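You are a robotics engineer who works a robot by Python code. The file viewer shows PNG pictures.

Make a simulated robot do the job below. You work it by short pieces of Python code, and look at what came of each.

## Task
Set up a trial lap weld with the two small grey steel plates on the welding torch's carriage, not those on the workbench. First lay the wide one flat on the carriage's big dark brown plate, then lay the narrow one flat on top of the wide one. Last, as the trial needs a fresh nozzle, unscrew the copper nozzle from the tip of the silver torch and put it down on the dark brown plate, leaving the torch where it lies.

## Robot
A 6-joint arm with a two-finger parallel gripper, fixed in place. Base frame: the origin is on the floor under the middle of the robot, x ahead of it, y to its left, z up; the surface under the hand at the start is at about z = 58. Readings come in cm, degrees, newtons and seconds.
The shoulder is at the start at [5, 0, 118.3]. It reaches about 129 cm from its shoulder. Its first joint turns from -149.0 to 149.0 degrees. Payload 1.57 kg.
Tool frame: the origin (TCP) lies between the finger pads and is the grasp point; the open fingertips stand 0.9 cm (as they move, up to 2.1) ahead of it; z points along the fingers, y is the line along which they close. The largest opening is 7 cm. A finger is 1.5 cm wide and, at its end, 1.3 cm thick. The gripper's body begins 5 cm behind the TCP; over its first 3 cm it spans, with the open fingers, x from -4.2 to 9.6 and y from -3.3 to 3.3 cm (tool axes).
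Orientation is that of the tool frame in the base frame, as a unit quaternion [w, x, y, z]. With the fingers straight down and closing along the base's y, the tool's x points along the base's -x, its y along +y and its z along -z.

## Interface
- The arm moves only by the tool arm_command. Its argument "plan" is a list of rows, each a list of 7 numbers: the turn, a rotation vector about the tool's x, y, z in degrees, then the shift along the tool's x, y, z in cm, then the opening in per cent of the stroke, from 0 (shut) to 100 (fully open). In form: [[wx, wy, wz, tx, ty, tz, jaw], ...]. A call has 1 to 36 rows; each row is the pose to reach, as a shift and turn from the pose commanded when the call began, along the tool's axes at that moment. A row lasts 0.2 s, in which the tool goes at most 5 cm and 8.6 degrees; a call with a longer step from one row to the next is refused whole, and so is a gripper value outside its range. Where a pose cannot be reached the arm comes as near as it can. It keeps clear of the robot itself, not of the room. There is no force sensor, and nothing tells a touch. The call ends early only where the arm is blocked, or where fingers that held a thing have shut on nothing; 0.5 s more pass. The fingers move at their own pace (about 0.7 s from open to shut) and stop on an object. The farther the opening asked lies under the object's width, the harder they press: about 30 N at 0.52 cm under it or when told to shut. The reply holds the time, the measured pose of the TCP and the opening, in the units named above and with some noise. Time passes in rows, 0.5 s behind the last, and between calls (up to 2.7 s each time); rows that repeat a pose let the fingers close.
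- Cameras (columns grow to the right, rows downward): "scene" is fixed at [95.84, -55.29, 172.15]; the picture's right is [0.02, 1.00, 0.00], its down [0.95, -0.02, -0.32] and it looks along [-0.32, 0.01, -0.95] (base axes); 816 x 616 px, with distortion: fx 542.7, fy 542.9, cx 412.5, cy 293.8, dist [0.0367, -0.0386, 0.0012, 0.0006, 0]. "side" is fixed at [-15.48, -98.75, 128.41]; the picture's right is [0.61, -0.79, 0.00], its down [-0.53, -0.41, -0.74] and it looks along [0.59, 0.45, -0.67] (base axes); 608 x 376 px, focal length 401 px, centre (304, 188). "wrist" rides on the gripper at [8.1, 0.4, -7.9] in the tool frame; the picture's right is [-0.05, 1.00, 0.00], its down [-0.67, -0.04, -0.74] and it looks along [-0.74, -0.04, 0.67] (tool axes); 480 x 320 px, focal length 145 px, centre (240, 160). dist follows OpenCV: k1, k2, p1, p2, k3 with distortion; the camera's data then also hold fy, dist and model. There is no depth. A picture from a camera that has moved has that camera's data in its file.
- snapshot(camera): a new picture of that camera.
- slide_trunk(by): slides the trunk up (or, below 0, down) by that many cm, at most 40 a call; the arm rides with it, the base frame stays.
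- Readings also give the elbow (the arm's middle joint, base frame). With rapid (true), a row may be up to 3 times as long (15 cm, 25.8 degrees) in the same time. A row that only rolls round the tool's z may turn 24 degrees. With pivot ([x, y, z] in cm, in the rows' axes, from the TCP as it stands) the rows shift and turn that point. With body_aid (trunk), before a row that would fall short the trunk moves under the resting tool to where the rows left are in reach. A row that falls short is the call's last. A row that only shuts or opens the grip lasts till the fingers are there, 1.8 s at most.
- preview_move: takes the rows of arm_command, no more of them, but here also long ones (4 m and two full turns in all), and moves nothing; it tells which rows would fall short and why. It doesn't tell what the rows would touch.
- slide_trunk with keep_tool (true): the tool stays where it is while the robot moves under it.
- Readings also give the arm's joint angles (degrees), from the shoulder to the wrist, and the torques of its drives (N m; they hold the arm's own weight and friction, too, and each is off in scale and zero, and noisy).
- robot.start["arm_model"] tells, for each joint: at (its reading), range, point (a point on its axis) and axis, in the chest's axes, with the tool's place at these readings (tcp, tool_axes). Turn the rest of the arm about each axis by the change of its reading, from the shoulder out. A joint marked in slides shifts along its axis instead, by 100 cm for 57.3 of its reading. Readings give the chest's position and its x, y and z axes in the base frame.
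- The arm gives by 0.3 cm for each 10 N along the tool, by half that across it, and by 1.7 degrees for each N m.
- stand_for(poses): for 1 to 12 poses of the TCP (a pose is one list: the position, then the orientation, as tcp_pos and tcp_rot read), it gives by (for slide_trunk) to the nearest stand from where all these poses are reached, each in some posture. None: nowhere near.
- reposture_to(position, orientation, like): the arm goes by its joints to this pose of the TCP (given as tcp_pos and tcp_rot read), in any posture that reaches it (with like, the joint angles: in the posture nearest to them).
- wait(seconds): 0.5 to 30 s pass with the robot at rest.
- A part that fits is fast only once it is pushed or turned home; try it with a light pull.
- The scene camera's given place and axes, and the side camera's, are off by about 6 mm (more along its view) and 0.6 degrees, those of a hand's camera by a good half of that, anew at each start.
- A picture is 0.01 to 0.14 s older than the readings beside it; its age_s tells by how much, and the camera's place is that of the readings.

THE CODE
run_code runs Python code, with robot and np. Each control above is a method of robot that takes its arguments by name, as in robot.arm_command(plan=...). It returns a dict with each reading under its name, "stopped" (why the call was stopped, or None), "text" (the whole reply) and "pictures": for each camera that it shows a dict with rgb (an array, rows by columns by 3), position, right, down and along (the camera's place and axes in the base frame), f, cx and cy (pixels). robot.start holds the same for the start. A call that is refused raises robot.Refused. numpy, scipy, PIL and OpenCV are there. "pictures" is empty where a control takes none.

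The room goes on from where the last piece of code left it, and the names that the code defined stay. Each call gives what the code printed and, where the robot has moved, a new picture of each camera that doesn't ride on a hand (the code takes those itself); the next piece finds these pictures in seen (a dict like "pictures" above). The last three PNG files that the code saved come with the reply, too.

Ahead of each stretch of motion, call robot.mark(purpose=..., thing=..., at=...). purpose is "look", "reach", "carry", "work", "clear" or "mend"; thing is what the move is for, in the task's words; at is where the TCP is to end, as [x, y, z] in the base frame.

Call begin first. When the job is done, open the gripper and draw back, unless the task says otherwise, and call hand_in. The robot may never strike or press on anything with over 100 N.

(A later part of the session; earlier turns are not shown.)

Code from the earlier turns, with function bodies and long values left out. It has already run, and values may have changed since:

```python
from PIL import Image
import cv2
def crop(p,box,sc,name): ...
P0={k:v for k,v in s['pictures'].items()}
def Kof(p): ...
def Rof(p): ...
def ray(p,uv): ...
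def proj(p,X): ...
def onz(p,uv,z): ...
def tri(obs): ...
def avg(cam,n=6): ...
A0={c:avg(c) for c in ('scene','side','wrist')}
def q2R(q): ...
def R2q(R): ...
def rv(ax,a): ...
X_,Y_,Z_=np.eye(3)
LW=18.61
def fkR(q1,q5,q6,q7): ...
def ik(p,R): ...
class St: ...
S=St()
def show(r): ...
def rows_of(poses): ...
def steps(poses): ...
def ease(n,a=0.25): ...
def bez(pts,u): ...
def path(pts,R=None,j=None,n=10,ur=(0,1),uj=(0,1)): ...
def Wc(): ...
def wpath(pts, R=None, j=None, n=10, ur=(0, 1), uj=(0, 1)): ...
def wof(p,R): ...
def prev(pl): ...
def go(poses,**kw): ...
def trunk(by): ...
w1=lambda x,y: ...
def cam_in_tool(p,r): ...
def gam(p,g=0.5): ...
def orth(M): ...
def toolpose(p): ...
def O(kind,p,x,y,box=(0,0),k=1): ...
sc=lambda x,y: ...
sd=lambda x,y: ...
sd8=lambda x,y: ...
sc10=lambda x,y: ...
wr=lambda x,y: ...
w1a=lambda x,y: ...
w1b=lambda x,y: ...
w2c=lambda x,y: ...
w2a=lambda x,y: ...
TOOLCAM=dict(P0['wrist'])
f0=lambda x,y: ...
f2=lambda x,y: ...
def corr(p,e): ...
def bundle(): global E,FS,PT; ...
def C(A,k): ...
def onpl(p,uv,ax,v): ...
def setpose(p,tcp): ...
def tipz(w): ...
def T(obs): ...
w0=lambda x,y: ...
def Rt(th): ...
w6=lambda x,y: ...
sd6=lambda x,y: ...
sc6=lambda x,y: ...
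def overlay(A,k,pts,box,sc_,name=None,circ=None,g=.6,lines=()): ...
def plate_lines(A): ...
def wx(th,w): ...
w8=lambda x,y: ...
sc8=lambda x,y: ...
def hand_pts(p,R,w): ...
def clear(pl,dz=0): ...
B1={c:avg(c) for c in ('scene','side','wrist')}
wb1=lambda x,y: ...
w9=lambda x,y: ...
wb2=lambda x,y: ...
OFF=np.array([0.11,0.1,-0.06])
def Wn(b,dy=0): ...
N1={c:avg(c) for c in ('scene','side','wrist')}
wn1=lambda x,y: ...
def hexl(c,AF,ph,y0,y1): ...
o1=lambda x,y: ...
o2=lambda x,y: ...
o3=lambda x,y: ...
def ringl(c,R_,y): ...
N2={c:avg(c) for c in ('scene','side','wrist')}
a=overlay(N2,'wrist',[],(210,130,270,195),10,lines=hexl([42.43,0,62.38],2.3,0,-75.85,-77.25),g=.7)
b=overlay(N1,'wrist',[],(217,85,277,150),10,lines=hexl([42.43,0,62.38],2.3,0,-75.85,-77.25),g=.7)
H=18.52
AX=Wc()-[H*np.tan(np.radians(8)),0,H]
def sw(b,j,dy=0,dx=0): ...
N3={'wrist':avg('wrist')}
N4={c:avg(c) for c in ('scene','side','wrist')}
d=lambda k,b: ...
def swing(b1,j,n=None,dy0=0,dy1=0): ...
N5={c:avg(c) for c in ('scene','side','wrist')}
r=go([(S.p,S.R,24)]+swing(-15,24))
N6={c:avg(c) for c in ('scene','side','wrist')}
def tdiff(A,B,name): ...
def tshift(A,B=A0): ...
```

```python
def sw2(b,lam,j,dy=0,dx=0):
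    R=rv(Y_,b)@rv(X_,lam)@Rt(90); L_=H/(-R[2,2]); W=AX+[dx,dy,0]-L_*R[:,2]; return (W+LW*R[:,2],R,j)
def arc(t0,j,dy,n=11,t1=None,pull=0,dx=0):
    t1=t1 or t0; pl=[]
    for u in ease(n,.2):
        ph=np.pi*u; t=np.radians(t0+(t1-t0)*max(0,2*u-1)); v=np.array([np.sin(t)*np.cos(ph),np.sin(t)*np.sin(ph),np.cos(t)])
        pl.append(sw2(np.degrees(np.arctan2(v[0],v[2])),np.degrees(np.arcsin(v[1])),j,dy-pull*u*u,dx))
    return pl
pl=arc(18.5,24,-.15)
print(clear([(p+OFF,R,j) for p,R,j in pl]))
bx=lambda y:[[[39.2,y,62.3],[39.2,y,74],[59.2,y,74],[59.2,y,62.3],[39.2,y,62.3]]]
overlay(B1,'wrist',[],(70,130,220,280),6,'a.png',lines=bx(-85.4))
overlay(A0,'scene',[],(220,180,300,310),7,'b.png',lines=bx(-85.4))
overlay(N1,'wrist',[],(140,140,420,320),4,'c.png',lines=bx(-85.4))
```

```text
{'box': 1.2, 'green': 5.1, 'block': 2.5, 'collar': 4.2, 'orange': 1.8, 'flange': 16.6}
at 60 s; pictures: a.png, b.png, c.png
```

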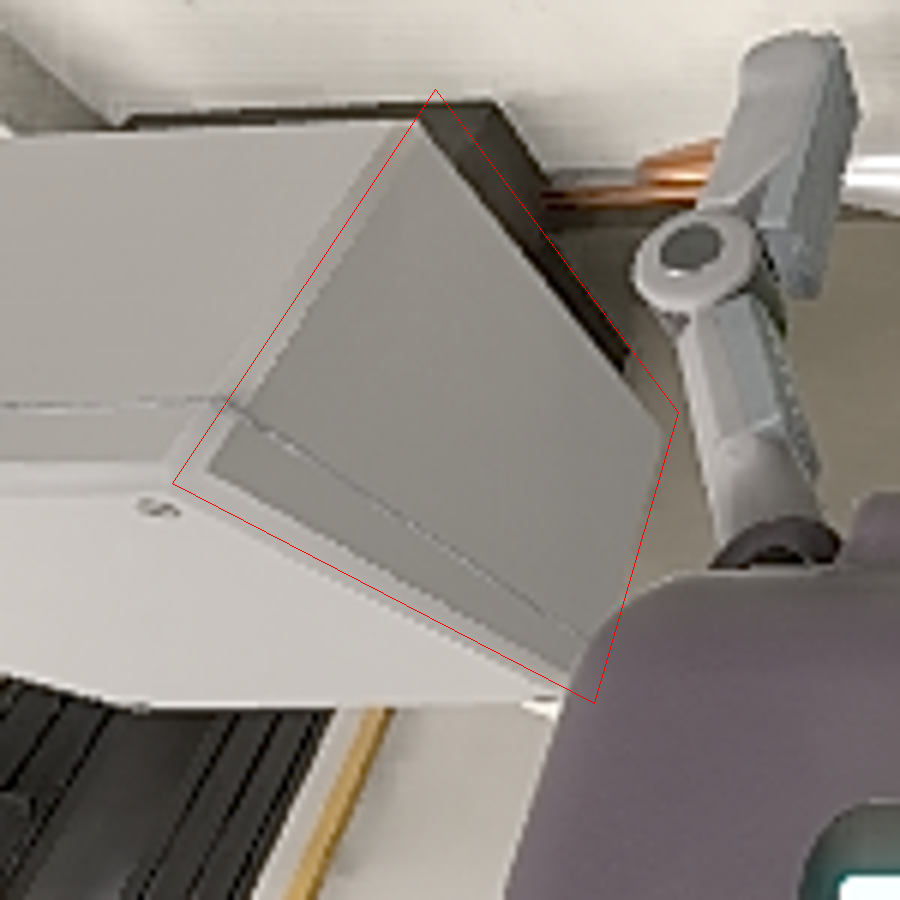

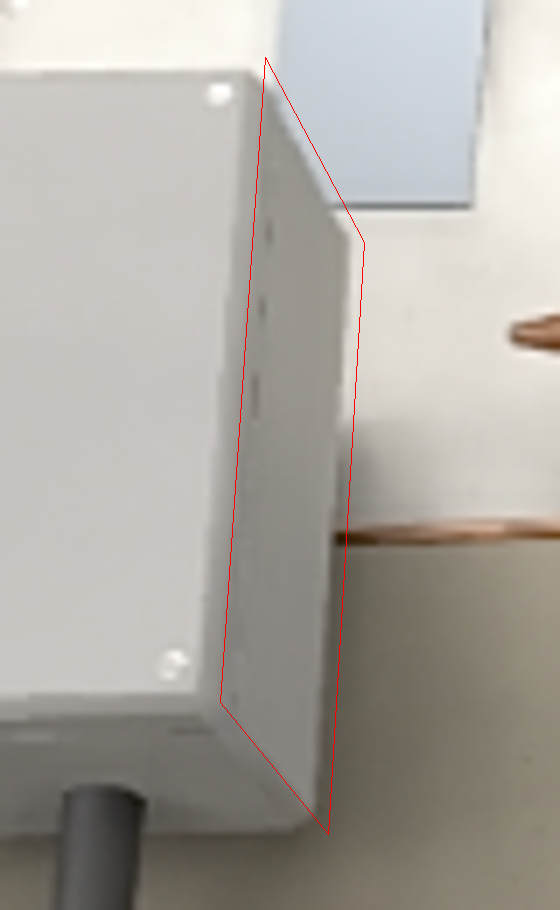

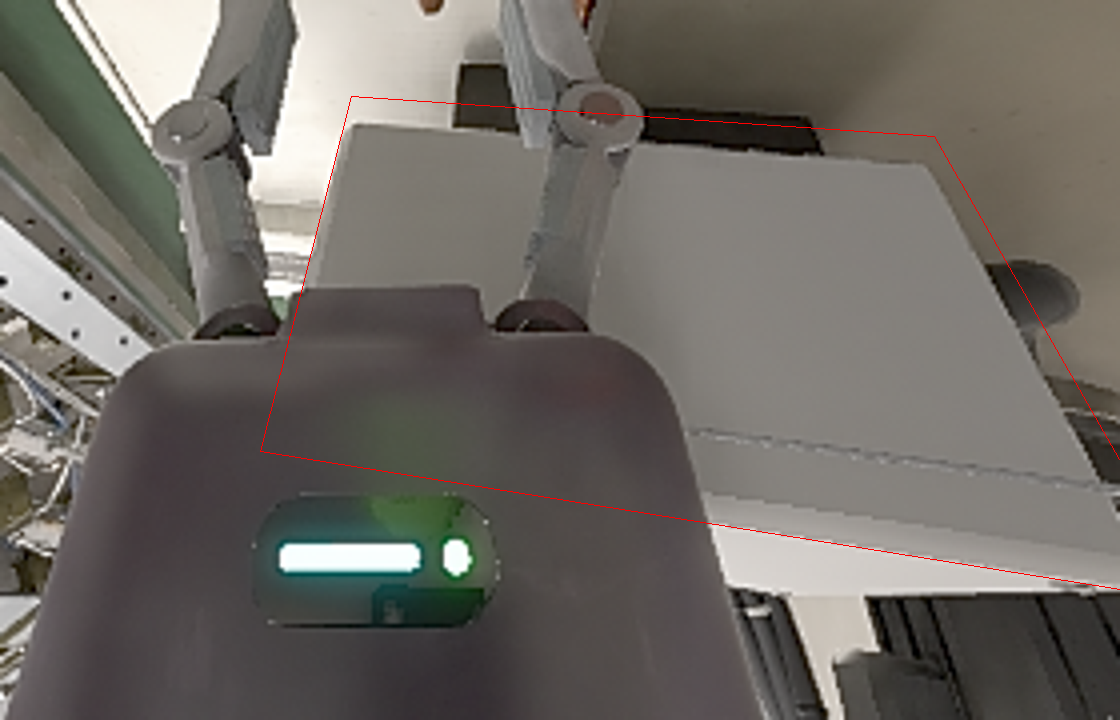

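```python
LOG=[]
def strip(As,name,sc_=7): crop(np.hstack([gam(A['wrist'],.7)[115:195,205:275] for A in As]),(0,0,70*len(As),80),sc_,name)
def allc(): return {c:avg(c,4) for c in ('scene','side','wrist')}
S.dy=-.12
r=go([(S.p,S.R,47)]+swing(18,47,dy1=S.dy)); Na=allc(); print(tshift(Na))
r=go([(S.p,S.R,24)]); Nb=allc(); print(tshift(Nb))
pl=arc(18,24,S.dy,n=10); print(steps(pl))
r=go(pl); S.b=-18; Nc=allc(); print(tshift(Nc)); LOG.append((Na,Nc))
strip([Na,Nb,Nc],'b.png')
```

```text
stopped None t 62.2 p [ 42.76 -76.55  63.2 ] dp [ 0.15  0.17 -0.05] dR [-0.12 -0.1   0.27] w 3.25 
 q [60.3, 0.0, 11.5, 11.5, -15.8, -98.6, 28.3] tau [0.36, -0.06, -0.04, -0.05, -0.32, -0.19, 0.01] chest [-0.09, -0.06, 80.89] elbow [43.63, -67.67, 80.92] [-30.3, 66.7]
[[-0.49, -0.07], [-0.55, 0.15], [0.43, 0.29], [0.51, 0.24]]
stopped None t 63.3 p [ 42.71 -76.57  63.22] dp [ 0.1   0.15 -0.03] dR [-0.29  0.07  0.21] w 2.45 
 q [60.4, 0.0, 11.5, 11.5, -15.9, -98.6, 28.3] tau [-2.22, 0.0, 0.93, 0.99, 0.27, -0.01, -0.01] chest [-0.11, -0.05, 80.89] elbow [43.63, -67.67, 80.92] [-30.3, 66.7]
[[-0.52, 0.08], [-0.54, -0.04], [0.54, 0.33], [0.65, 0.18]]
(np.float64(0.1040637174163144), np.float64(7.227141070977476))
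stopped None t 65.8 p [ 42.43 -76.66  63.15] dp [ 0.35  0.06 -0.1 ] dR [ 0.19 -0.07 -0.13] w 2.34 
 q [67.6, 0.0, 10.0, 10.0, 16.9, -83.2, 21.6] tau [1.5, -0.07, -1.27, -1.36, 0.02, 0.07, -0.1] chest [-0.07, -0.07, 80.87] elbow [32.87, -67.47, 80.96] [-30.3, 66.7]
[[-0.81, 0.22], [-0.62, -0.09], [0.44, 0.36], [0.66, 0.1]]
at 66 s; pictures: scene, side, b.png
```

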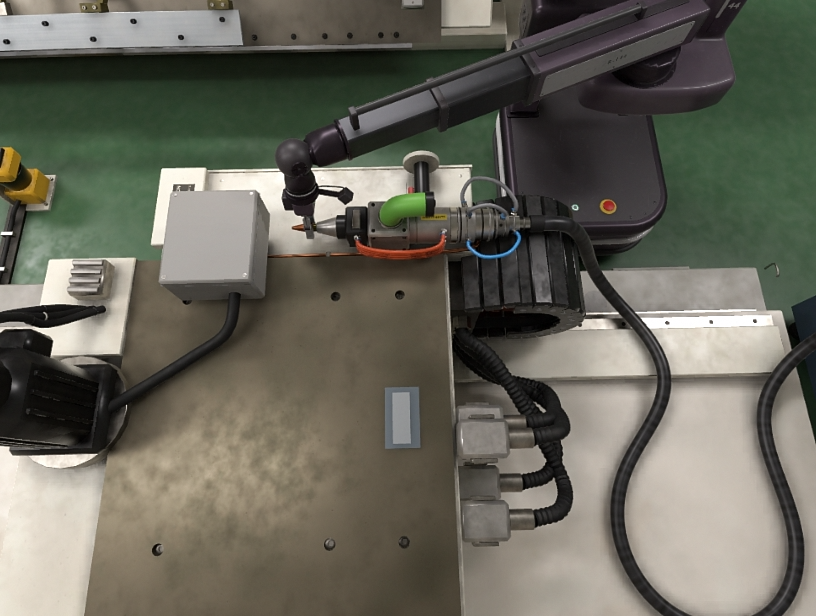

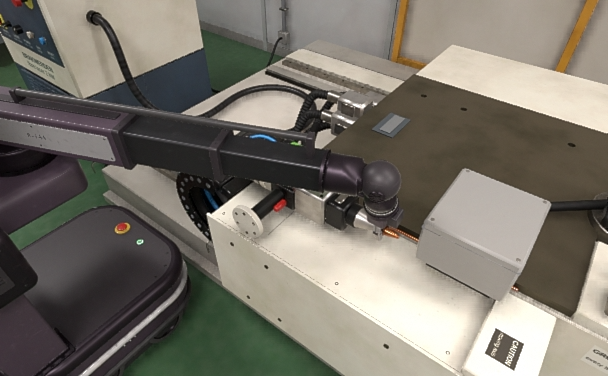

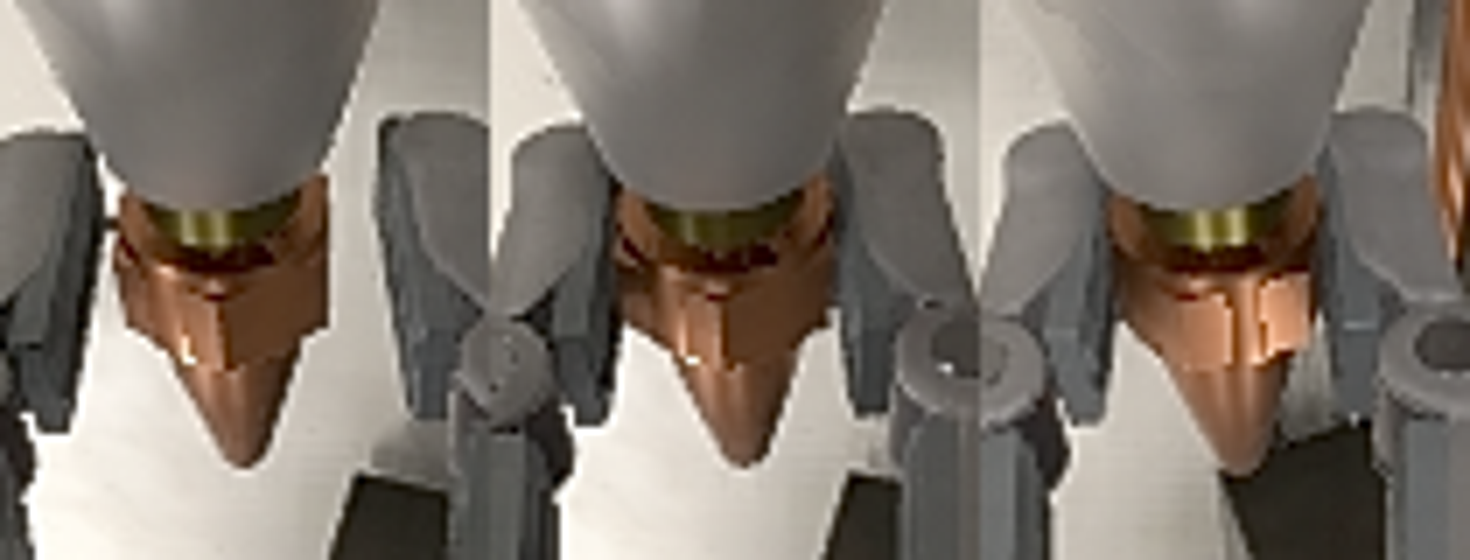

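```python
AX=AX+[0,0,.17]; H=H-.17
def arc2(b0,lm,j,dy,n=11,pull=0):
    return [sw2(b0*np.cos(np.pi*u),lm*np.sin(np.pi*u),j,dy-pull*u) for u in ease(n,.2)]
def gap(A):
    im=A['wrist']['f32']
    col=im[135:152,236:241].mean(1); y=(col[:,1]-col[:,2])/(col.sum(1)); th=(y[:4].mean()+y.max())/2; i=np.argmax(y>th); r0=135+i-1+(th-y[i-1])/(y[i]-y[i-1])
    col=im[174:195,239:244].mean(1); y=(col[:,0]-col[:,2])/(col.sum(1)); th=(y[:3].mean()+y[-5:].mean())/2; i=np.argmax(y<th); r1=174+i-1+(th-y[i-1])/(y[i]-y[i-1])
    return round(float(r0),2),round(float(r1),2),round(float(r1-r0),2)
def stroke(pull=.05,name='b.png'):
    r=go([(S.p,S.R,45)]+swing(20,45,dy0=S.dy,dy1=S.dy)); Na=allc(); print(tshift(Na),gap(Na))
    r=go([(S.p,S.R,24)]+arc2(20,18.6,24,S.dy,pull=pull)); S.dy-=pull; S.b=-20; Nc=allc(); print(tshift(Nc),gap(Nc))
    strip([LOG[-1][1],Na,Nc],name); LOG.append((Na,Nc))
print(gap(Na),gap(Nc))
stroke()
```

```text
(144.62, 178.78, 34.16) (144.67, 180.57, 35.9)
stopped None t 67.9 p [ 42.97 -76.59  63.35] dp [ 0.31  0.13 -0.11] dR [-0.09 -0.05 -0.07] w 3.12 
 q [60.0, 0.0, 11.6, 11.6, -17.4, -99.8, 28.7] tau [0.72, -0.06, -0.48, -0.4, -0.32, -0.22, -0.04] chest [-0.09, -0.07, 80.87] elbow [44.18, -68.02, 80.78] [-30.3, 66.7]
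[[-0.6, 0.07], [-0.55, -0.06], [0.53, 0.35], [0.66, 0.15]] (142.48, 178.72, 36.24)
stopped None t 70.8 p [ 42.22 -76.51  63.34] dp [ 0.19  0.26 -0.12] dR [ 0.29 -0.2   0.22] w 2.17 
 q [68.1, 0.0, 9.9, 9.9, 19.0, -82.9, 20.6] tau [2.54, -0.04, 3.33, 3.26, 0.62, 0.99, 0.03] chest [-0.06, -0.09, 80.86] elbow [31.76, -67.57, 80.85] [-30.3, 66.7]
[[-0.84, 0.22], [-0.61, -0.13], [0.48, 0.38], [0.69, 0.07]] (143.2, 179.46, 36.26)
at 71 s; pictures: scene, side, b.png
```

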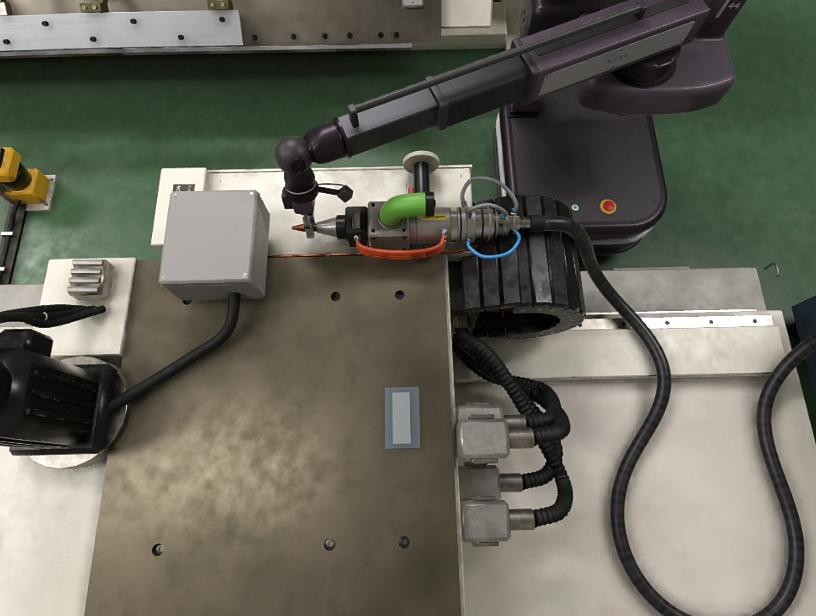

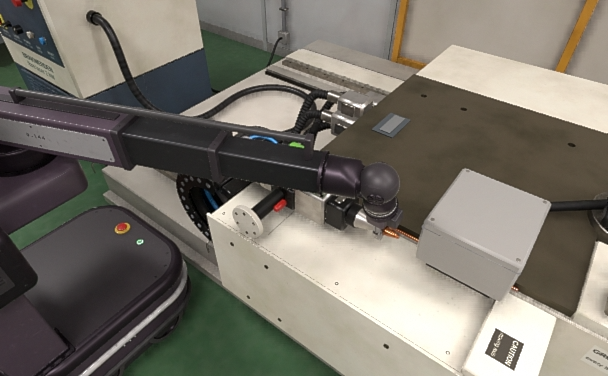

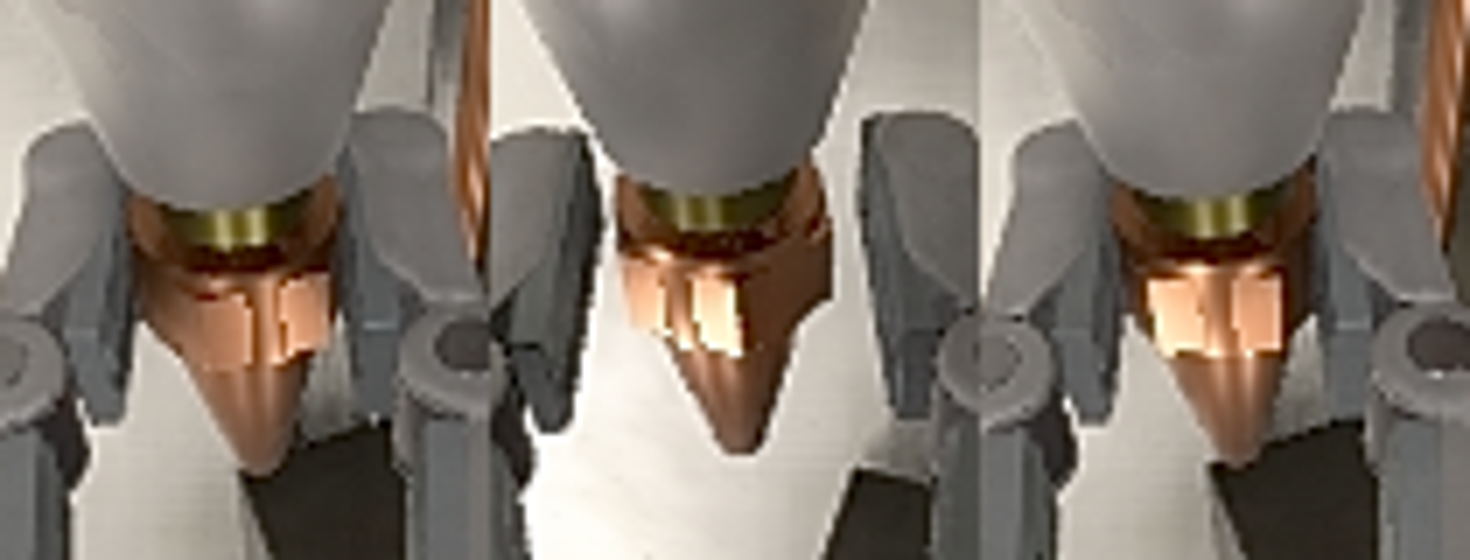

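```python
stroke(pull=.04)
```

```text
stopped None t 72.8 p [ 42.85 -76.7   63.32] dp [ 0.19  0.07 -0.14] dR [-0.17 -0.13 -0.05] w 3.12 
 q [60.1, 0.0, 11.6, 11.6, -17.4, -99.7, 28.5] tau [-0.48, -0.05, -0.43, -0.43, -0.45, -0.32, -0.05] chest [-0.09, -0.07, 80.87] elbow [44.15, -67.98, 80.77] [-30.3, 66.7]
[[-0.57, 0.08], [-0.54, -0.12], [0.56, 0.37], [0.66, 0.13]] (142.67, 179.39, 36.72)
stopped None t 75.7 p [ 42.22 -76.64  63.26] dp [ 0.19  0.17 -0.2 ] dR [ 0.26 -0.36  0.38] w 2.17 
 q [68.1, 0.0, 9.9, 9.9, 19.1, -82.9, 20.4] tau [-0.5, -0.06, 0.49, 0.31, 0.3, 0.16, 0.03] chest [0.09, 0.09, 80.74] elbow [32.05, -67.52, 80.97] [-30.3, 66.7]
[[-0.83, 0.15], [-0.66, -0.12], [0.44, 0.36], [0.66, 0.1]] (141.72, 179.0, 37.27)
at 76 s; pictures: scene, side, b.png
```

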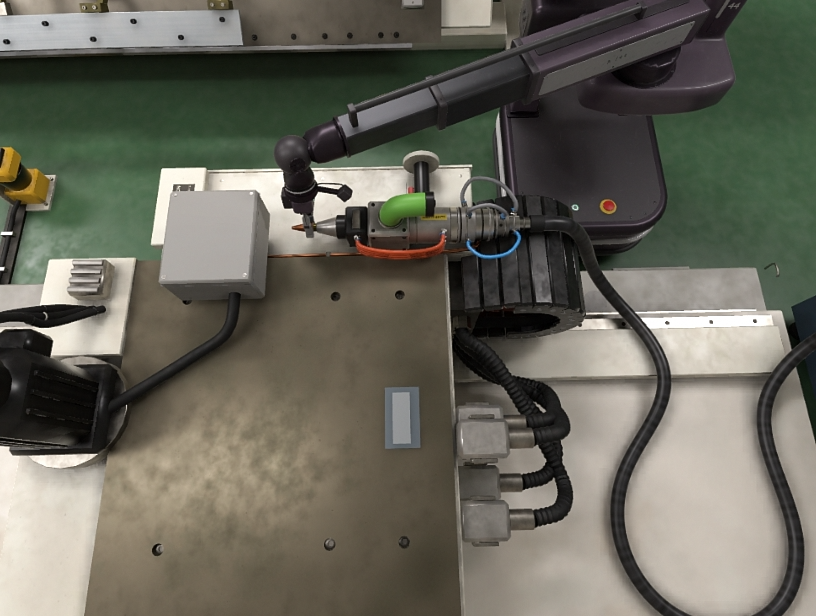

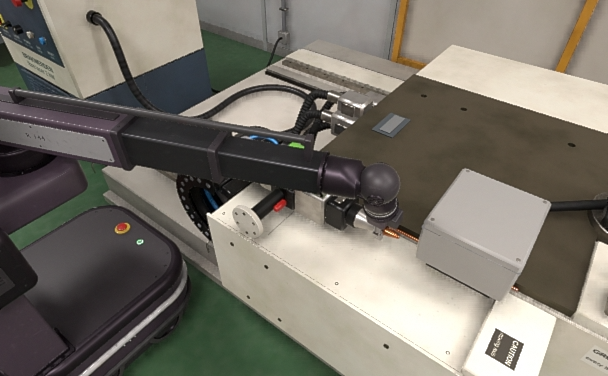

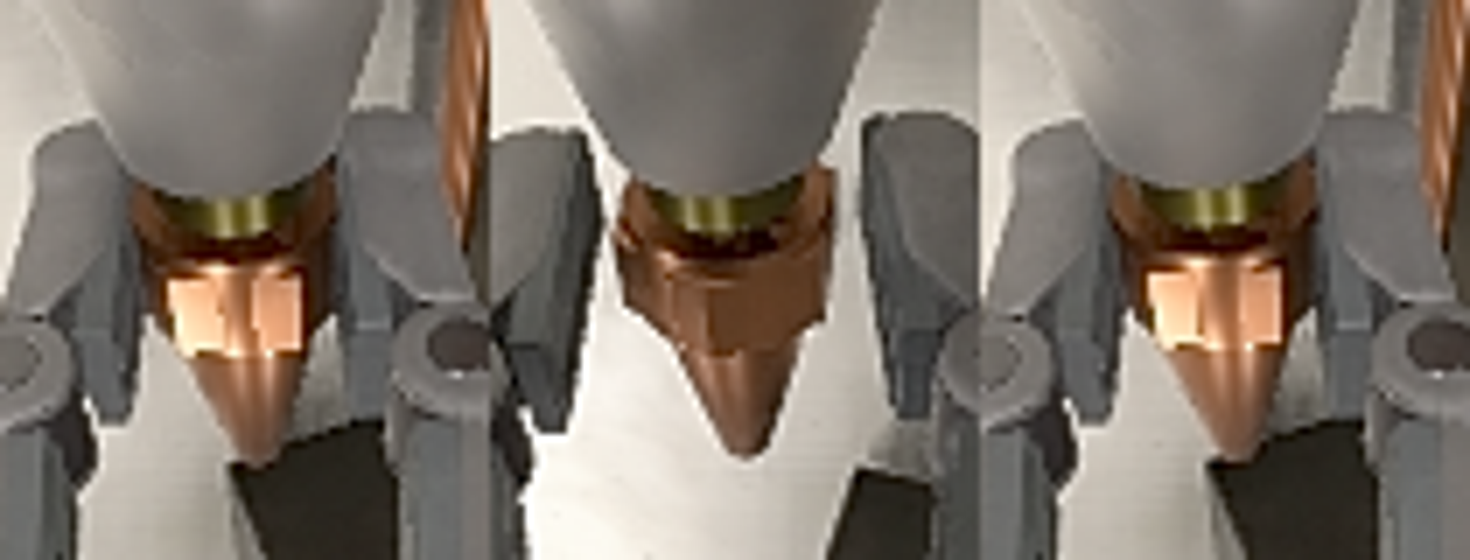

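```python
r=go([sw2(-20,0,24,S.dy-.12)]); Nd=allc(); print(tshift(Nd),gap(Nd))
strip([LOG[-1][1],Nd],'b.png')
```

```text
stopped None t 75.9 p [ 42.22 -76.64  63.26] dp [ 0.19  0.29 -0.2 ] dR [ 0.37 -0.28  0.23] w 2.17 
 q [68.1, 0.0, 9.9, 9.9, 19.1, -82.9, 20.4] tau [1.33, -0.05, 3.19, 3.32, 0.15, 0.75, -0.01] chest [0.09, 0.09, 80.74] elbow [32.05, -67.52, 80.97] [-30.3, 66.7]
[[-0.82, 0.15], [-0.65, -0.12], [0.45, 0.37], [0.65, 0.1]] (142.07, 178.65, 36.58)
at 76 s; pictures: scene, side, b.png
```

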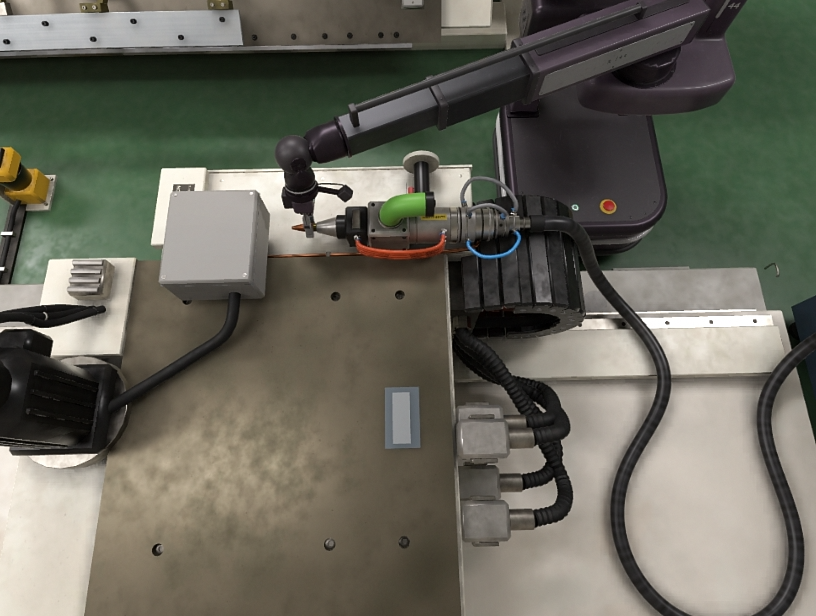

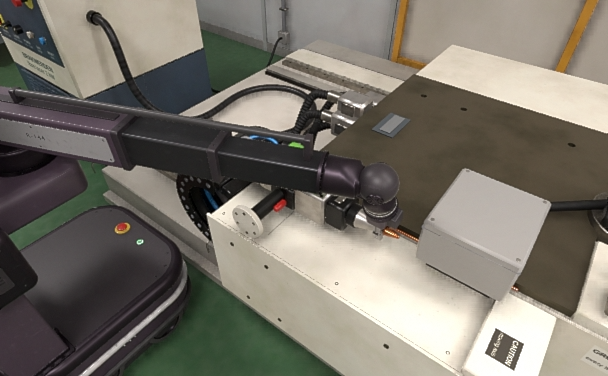

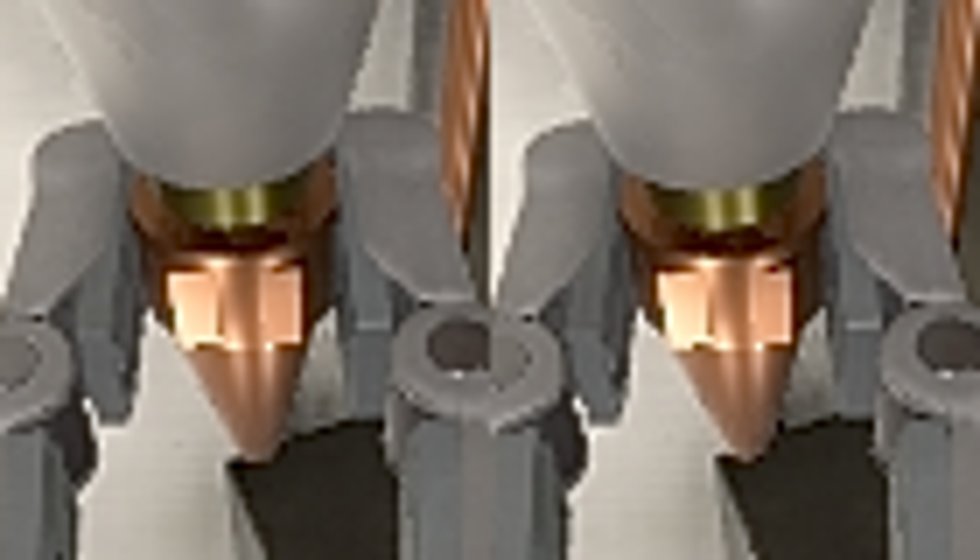

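```python
S.pull=.12
def stroke2(adv=.04,pull=.13):
    r=go([(S.p,S.R,45)]+swing(20,45,dy0=S.dy-S.pull,dy1=S.dy)); Na=allc(); print(gap(Na))
    assert abs(gap(Na)[2]-gap(LOG[-1][1])[2])<4
    us=ease(11,.2); ex=[0]*9+[.4,1]
    pl=[sw2(20*np.cos(np.pi*u),18.6*np.sin(np.pi*u),24,S.dy-adv*u-pull*e) for u,e in zip(us,ex)]
    r=go([(S.p,S.R,24)]+pl); S.dy-=adv; S.pull=pull; S.b=-20; Nc=allc(); ts=tshift(Nc); print(ts,gap(Nc)); LOG.append((Na,Nc))
    return np.mean(r['joint torques'][2:4])>1.8 and abs(r['gripper_width']-2.17)<.12 and np.abs(ts[1]).max()<2
for i in range(3):
    if not stroke2(): print('check'); break
strip([l[1] for l in LOG[-3:]],'b.png')
```

```text
stopped None t 78.2 p [ 42.85 -76.69  63.3 ] dp [ 0.19  0.12 -0.16] dR [ 0.05 -0.38 -0.17] w 3.14 
 q [60.1, 0.0, 11.6, 11.6, -17.2, -99.8, 28.6] tau [0.46, -0.03, -0.28, -0.18, -0.31, -0.19, -0.06] chest [-0.17, 0.01, 80.97] elbow [44.14, -68.15, 80.6] [-30.3, 66.7]
(142.59, 179.3, 36.71)
stopped None t 81.4 p [ 42.3  -76.83  63.38] dp [ 0.27  0.15 -0.08] dR [ 0.33 -0.03 -0.02] w 2.15 
 q [68.1, 0.0, 9.9, 10.0, 18.9, -82.9, 20.7] tau [0.23, -0.04, 3.39, 3.41, 0.66, 0.98, 0.14] chest [-0.16, -0.01, 80.98] elbow [32.02, -67.66, 81.01] [-30.3, 66.7]
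[[-0.93, 0.09], [-0.76, -0.05], [0.47, 0.43], [0.69, 0.18]] (141.76, 178.85, 37.09)
stopped None t 83.4 p [ 42.71 -76.63  63.31] dp [ 0.05  0.22 -0.15] dR [-0.07 -0.21  0.09] w 3.12 
 q [60.1, 0.0, 11.6, 11.6, -17.4, -99.6, 28.3] tau [-0.22, -0.06, -0.14, -0.14, -0.37, -0.26, -0.05] chest [-0.17, 0.01, 80.97] elbow [44.22, -67.93, 80.82] [-30.3, 66.7]
(143.67, 179.57, 35.9)
stopped None t 86.7 p [ 42.27 -76.67  63.25] dp [ 0.24  0.35 -0.21] dR [ 0.61 -0.2   0.27] w 2.15 
 q [68.2, 0.0, 10.0, 10.0, 19.1, -83.2, 20.5] tau [2.43, -0.05, 4.04, 4.67, 0.6, 1.39, 0.07] chest [-0.13, -0.04, 81.0] elbow [32.07, -67.82, 80.85] [-30.3, 66.7]
[[-1.06, 0.09], [-0.83, -0.11], [0.53, 0.49], [0.72, 0.19]] (142.36, 179.44, 37.08)
stopped None t 88.8 p [ 42.83 -76.77  63.26] dp [ 0.17  0.12 -0.2 ] dR [-0.28 -0.21 -0.2 ] w 3.09 
 q [60.1, 0.0, 11.6, 11.6, -17.4, -99.6, 28.6] tau [-0.61, -0.06, 0.2, 0.25, -0.43, -0.25, -0.05] chest [-0.17, 0.01, 80.94] elbow [44.4, -68.17, 80.61] [-30.3, 66.7]
(142.23, 178.84, 36.61)
stopped None t 92.0 p [ 42.21 -76.68  63.35] dp [ 0.18  0.38 -0.11] dR [ 0.37 -0.28  0.23] w 2.12 
 q [68.2, 0.0, 10.0, 10.0, 19.1, -83.0, 20.4] tau [1.8, -0.03, 5.51, 5.66, 0.11, 1.41, 0.11] chest [-0.17, 0.02, 80.94] elbow [32.31, -67.35, 81.0] [-30.3, 66.7]
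[[-1.11, 0.01], [-0.86, -0.2], [0.52, 0.5], [0.71, 0.25]] (141.44, 179.28, 37.84)
at 92 s; pictures: scene, side, b.png
```

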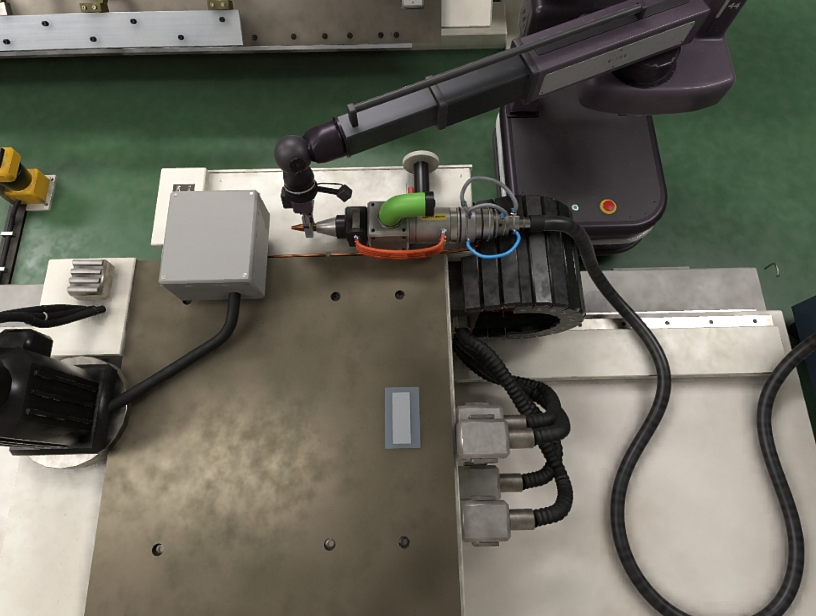

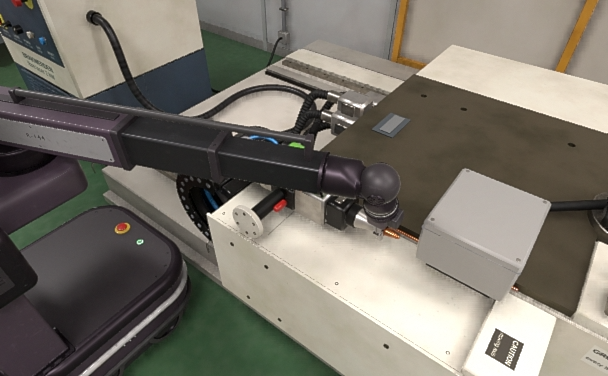

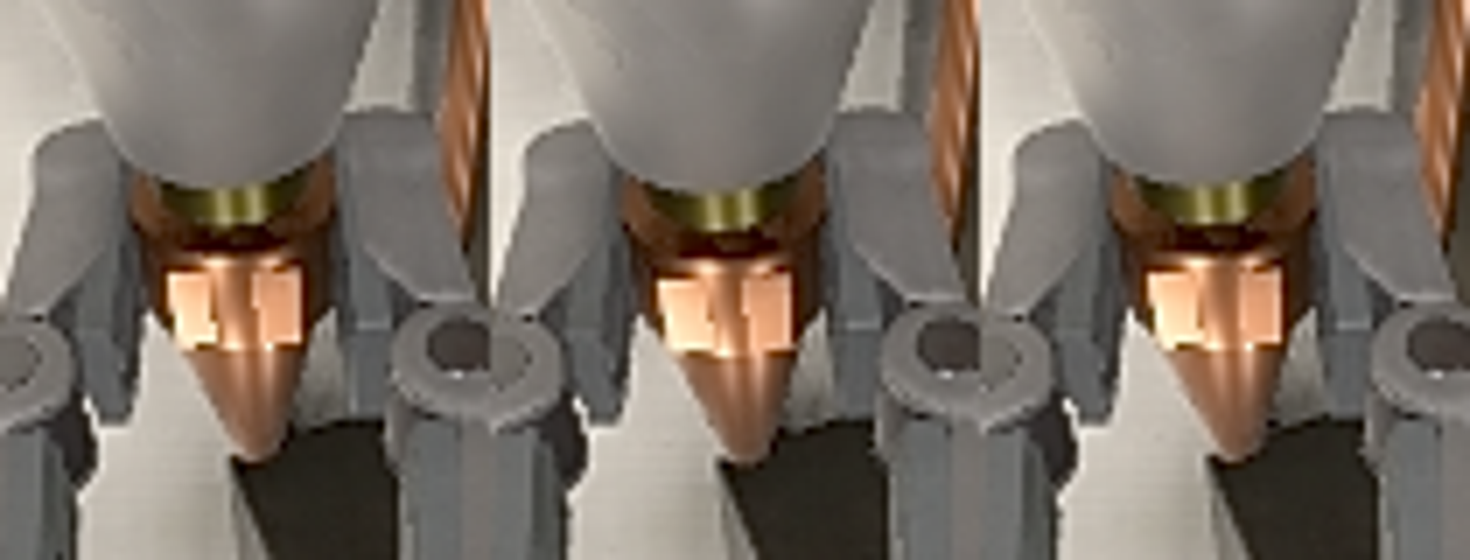

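```python
for i in range(4):
    if not stroke2(.025,.13): print('check'); break
strip([l[1] for l in LOG[-3:]],'b.png')
```

```text
stopped None t 94.2 p [ 42.74 -76.8   63.31] dp [ 0.08  0.13 -0.15] dR [ 0.08 -0.04 -0.01] w 3.13 
 q [60.1, 0.0, 11.6, 11.6, -17.3, -99.9, 28.5] tau [-0.05, -0.05, 0.19, 0.22, -0.31, -0.23, -0.02] chest [-0.17, 0.01, 80.94] elbow [44.22, -68.31, 80.79] [-30.3, 66.7]
(141.78, 179.34, 37.56)
stopped None t 97.4 p [ 42.27 -76.79  63.29] dp [ 0.24  0.29 -0.17] dR [ 0.37 -0.28  0.23] w 2.18 
 q [68.2, 0.0, 10.0, 10.0, 19.1, -83.0, 20.4] tau [1.58, -0.04, 6.38, 6.45, 0.76, 1.68, -0.02] chest [-0.14, -0.03, 80.99] elbow [31.98, -67.82, 80.87] [-30.3, 66.7]
[[-1.12, 0.01], [-0.87, -0.2], [0.52, 0.53], [0.74, 0.23]] (140.98, 178.73, 37.75)
stopped None t 99.5 p [ 42.81 -76.81  63.29] dp [ 0.15  0.14 -0.17] dR [ 0.21 -0.38 -0.2 ] w 3.12 
 q [60.2, 0.0, 11.6, 11.6, -17.1, -99.8, 28.5] tau [0.31, -0.06, 0.09, 0.1, -0.33, -0.2, -0.05] chest [-0.17, 0.01, 80.98] elbow [43.73, -68.2, 80.74] [-30.3, 66.7]
(140.52, 178.55, 38.03)
stopped None t 102.6 p [ 42.2  -76.87  63.29] dp [ 0.17  0.24 -0.17] dR [ 0.56 -0.28  0.1 ] w 2.16 
 q [68.3, 0.0, 10.0, 10.0, 19.2, -83.2, 20.6] tau [2.2, -0.05, 6.11, 6.2, 0.69, 1.62, 0.03] chest [-0.15, -0.01, 80.94] elbow [32.09, -67.72, 80.66] [-30.3, 66.7]
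[[-1.16, -0.09], [-0.9, -0.15], [0.45, 0.5], [0.66, 0.36]] (140.82, 179.33, 38.52)
stopped None t 104.7 p [ 42.82 -76.94  63.34] dp [ 0.16  0.04 -0.12] dR [ 0.28 -0.37  0.2 ] w 3.1 
 q [60.2, 0.0, 11.6, 11.6, -17.2, -99.7, 28.2] tau [0.41, -0.06, -0.1, -0.11, -0.31, -0.22, 0.0] chest [-0.18, 0.01, 80.98] elbow [43.96, -68.1, 80.69] [-30.3, 66.7]
(140.16, 177.29, 37.13)
stopped None t 107.7 p [ 42.19 -76.87  63.3 ] dp [ 0.16  0.26 -0.16] dR [ 0.27 -0.44 -0.12] w 2.15 
 q [68.2, 0.0, 10.0, 10.0, 19.2, -82.9, 20.7] tau [1.56, -0.05, 5.11, 5.16, -0.06, 1.28, 0.0] chest [-0.03, 0.02, 80.87] elbow [32.2, -67.52, 80.57] [-30.3, 66.7]
[[-1.07, 0.04], [-0.85, -0.33], [0.55, 0.54], [0.76, 0.21]] (140.06, 178.31, 38.25)
stopped None t 109.9 p [ 42.71 -76.91  63.44] dp [ 0.05  0.09 -0.02] dR [ 0.   -0.14  0.  ] w 3.14 
 q [60.2, 0.0, 11.6, 11.6, -17.3, -99.7, 28.4] tau [0.14, -0.05, -0.14, -0.1, -0.3, -0.19, -0.02] chest [-0.01, 0.02, 80.8] elbow [44.3, -68.45, 81.02] [-30.3, 66.7]
(139.55, 178.47, 38.92)
stopped None t 113.3 p [ 42.23 -77.15  63.42] dp [ 0.2   0.01 -0.04] dR [ 0.28 -0.11 -0.2 ] w 2.16 
 q [68.2, 0.0, 10.0, 10.0, 18.8, -82.8, 20.8] tau [0.95, -0.02, 1.01, 1.11, 0.07, 0.24, 0.04] chest [-0.06, -0.02, 80.86] elbow [32.13, -67.93, 80.75] [-30.3, 66.7]
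[[-1.1, 0.06], [-0.85, -0.3], [0.52, 0.55], [0.74, 0.25]] (138.83, 181.84, 43.0)
check
at 113 s; pictures: scene, side, b.png
```

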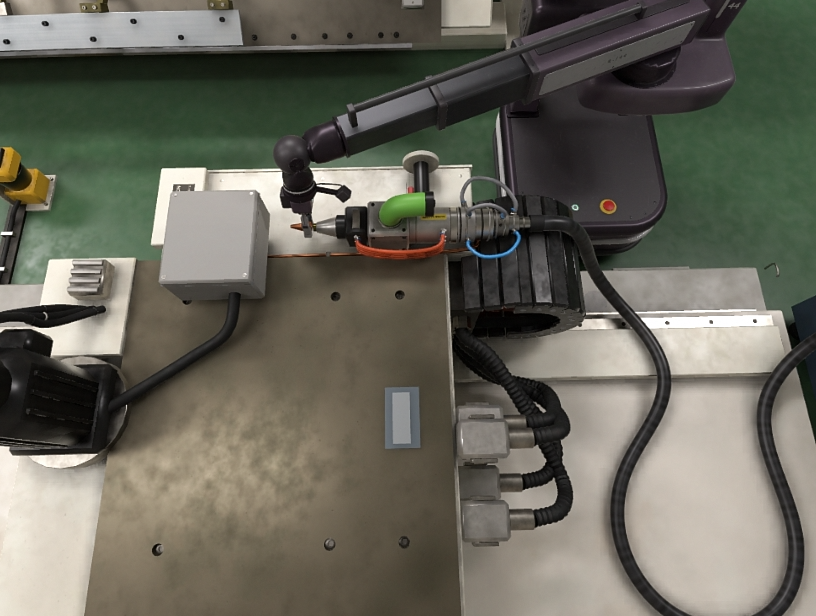

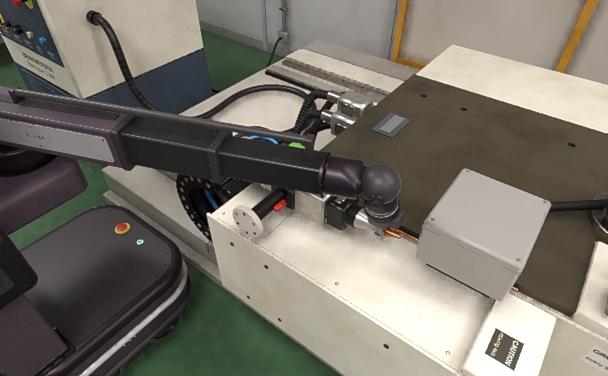

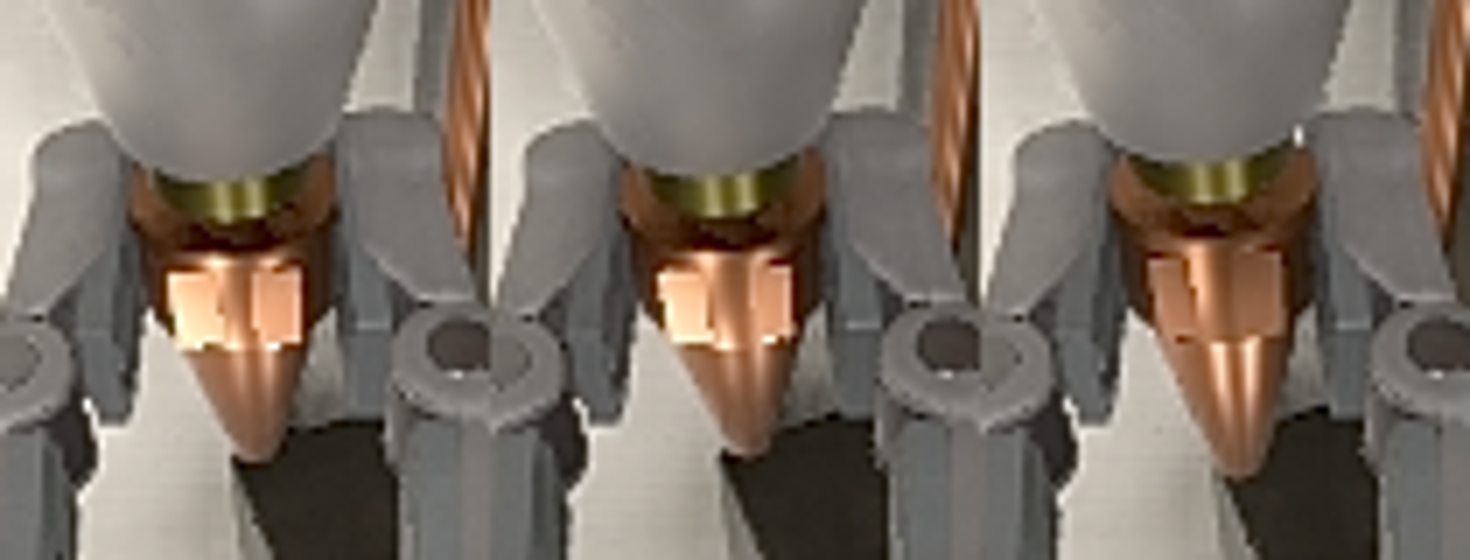

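```python
robot.mark(purpose='carry',thing='copper nozzle',at=[68,-72,62.1])
r=go(wpath([Wc()+[0,-1.3,0]],n=4))
F1=allc(); print(tshift(F1))
crop(gam(F1['wrist'],.7),(190,100,290,200),9,'b.png')
crop(np.hstack([gam(F1['scene'],.8)[205:250,275:335],gam(F1['side'],.8)[210:255,355:415]]),(0,0,120,45),12,'a.png')
```

```text
stopped None t 114.6 p [ 42.16 -78.4   63.44] dp [ 0.13  0.06 -0.02] dR [ 0.22 -0.04 -0.29] w 2.16 
 q [68.5, 0.0, 10.4, 10.4, 18.6, -82.9, 20.6] tau [0.0, -0.08, -0.23, -0.25, 0.56, 0.19, 0.0] chest [0.02, 0.08, 80.92] elbow [32.29, -69.03, 80.89] [-30.3, 66.7]
[[-1.09, 0.04], [-0.84, -0.28], [0.5, 0.53], [0.72, 0.25]]
at 115 s; pictures: scene, side, b.png, a.png
```

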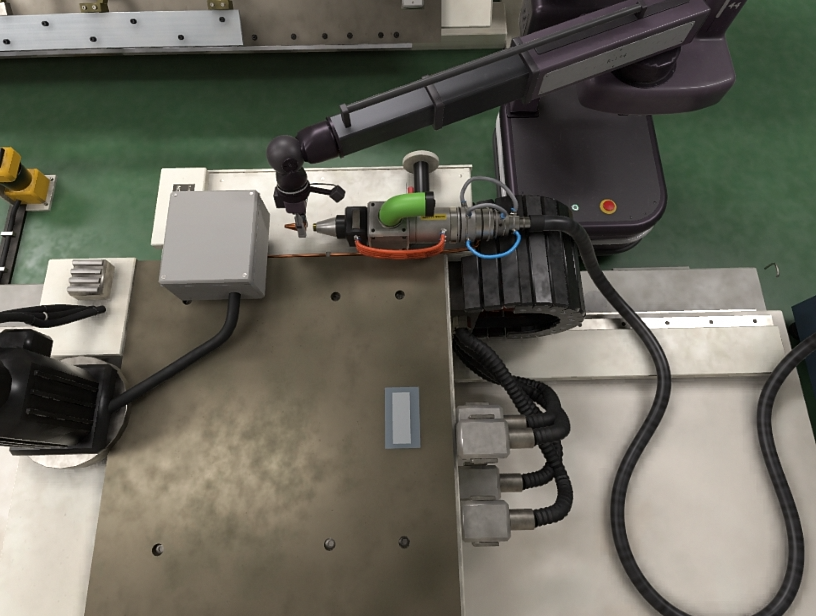

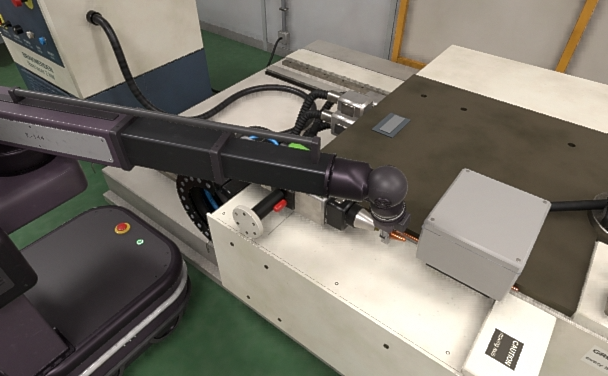

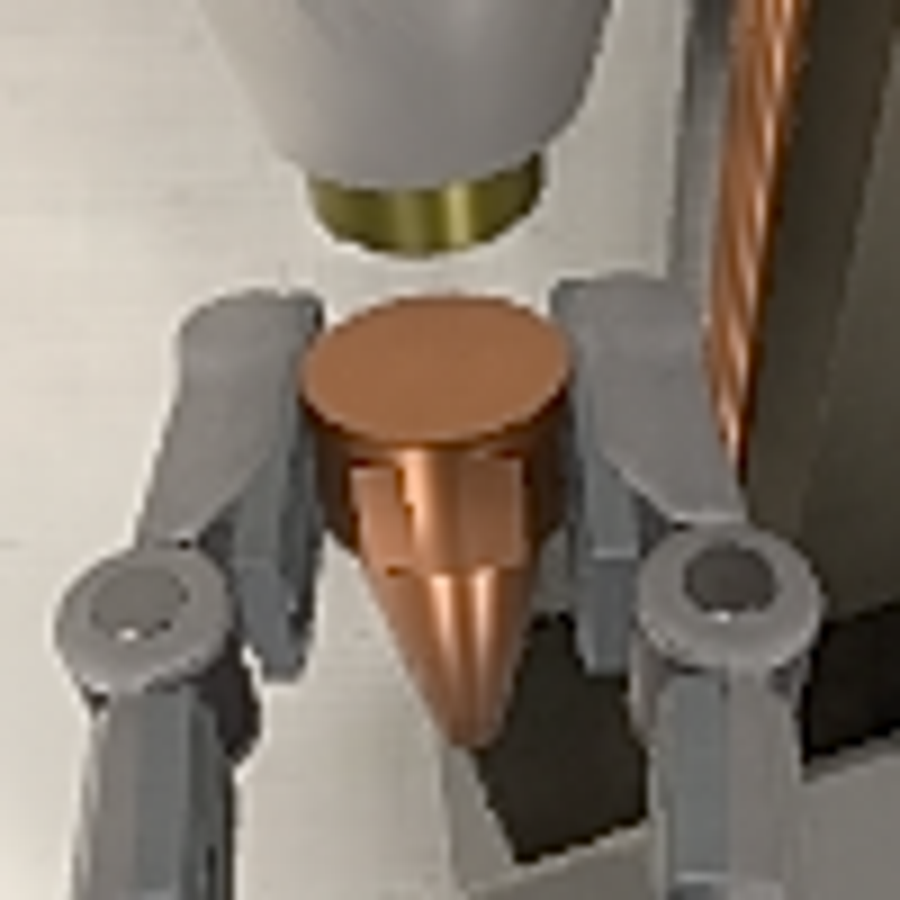

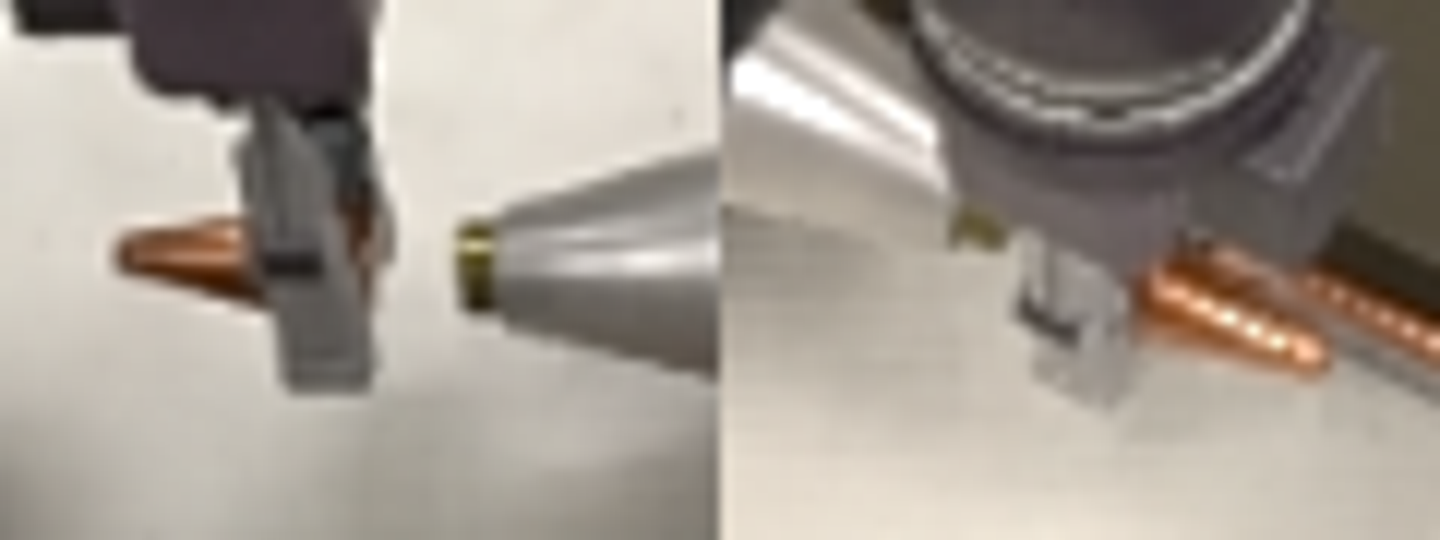

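```python
ct=corr(TOOLCAM,E[0])
bc=onpl(ct,np.array([190+437/9,100+366/9]),0,0.85); print('base centre',bc.round(2))
X,e=T([O('wrist',F1['wrist'],468,730,(190,100),9),O('scene',P0['scene'],120,254,(275,205),12),O('side',P0['side'],1322-720,360,(355,210),12)])
p,R=toolpose(F1['wrist']); tp=R.T@(X-p); print('tip',tp.round(2),e); tilt=np.degrees(np.arctan2(bc[2]-tp[2],bc[0]-tp[0])); print(tilt)
lam=float(np.clip(tilt,3,9))
RP=rv(X_,lam)@Rt(90)
pl=wpath([[50,-76],wof([70,-73,0],RP)],RP,None,n=14,ur=(0.1,1))
print(steps(pl),clear(pl,4))
assert min(clear(pl,4).values())>2
robot.mark(purpose='carry',thing='copper nozzle',at=[70,-73,62.2])
r=trunk(4)
r=go(wpath([[50,-76],wof([70,-73,0],RP)],RP,None,n=14,ur=(0.1,1)))
F2=allc(); print(toolpose(F2['wrist'])[0])
crop(gam(F2['wrist'],.7),(140,40,340,200),5,'b.png')
```

```text
base centre [0.85 0.03 0.73]
tip [-4.    0.16  0.44] [array([ 1.2, -0.5]), array([-0. , -0.4]), array([-0. ,  0.3])]
3.414539608815755
(np.float64(2.8886186793639865), np.float64(2.146715312680004)) {'box': 2.8, 'green': 5.8, 'block': 6.7, 'collar': 5.9, 'orange': 5.1, 'flange': 19.3}
stopped None t 115.5 p [ 42.17 -78.3   67.36] dp [ 0.14  0.16 -0.1 ] dR [ 0.14  0.04 -0.31] w 2.16 
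 q [68.5, 0.0, 10.4, 10.4, 18.7, -82.9, 20.6] tau [0.02, -0.06, 0.16, 0.21, 0.5, 0.14, 0.0] chest [-0.09, 0.1, 84.85] elbow [32.06, -69.01, 85.04] [-34.3, 62.7]
stopped None t 118.6 p [ 70.16 -72.86  66.22] dp [ 0.16  0.14 -0.15] dR [-0.09 -0.56 -0.18] w 2.16 
 q [48.7, 0.0, 14.5, 14.5, 2.5, -92.1, 41.4] tau [0.03, -0.07, -0.03, -0.01, 0.18, 0.02, -0.03] chest [0.03, 0.04, 84.7] elbow [63.16, -66.58, 84.85] [-34.3, 62.7]
[ 70.13049708 -72.87870425  66.27268597]
at 119 s; pictures: scene, side, b.png
```

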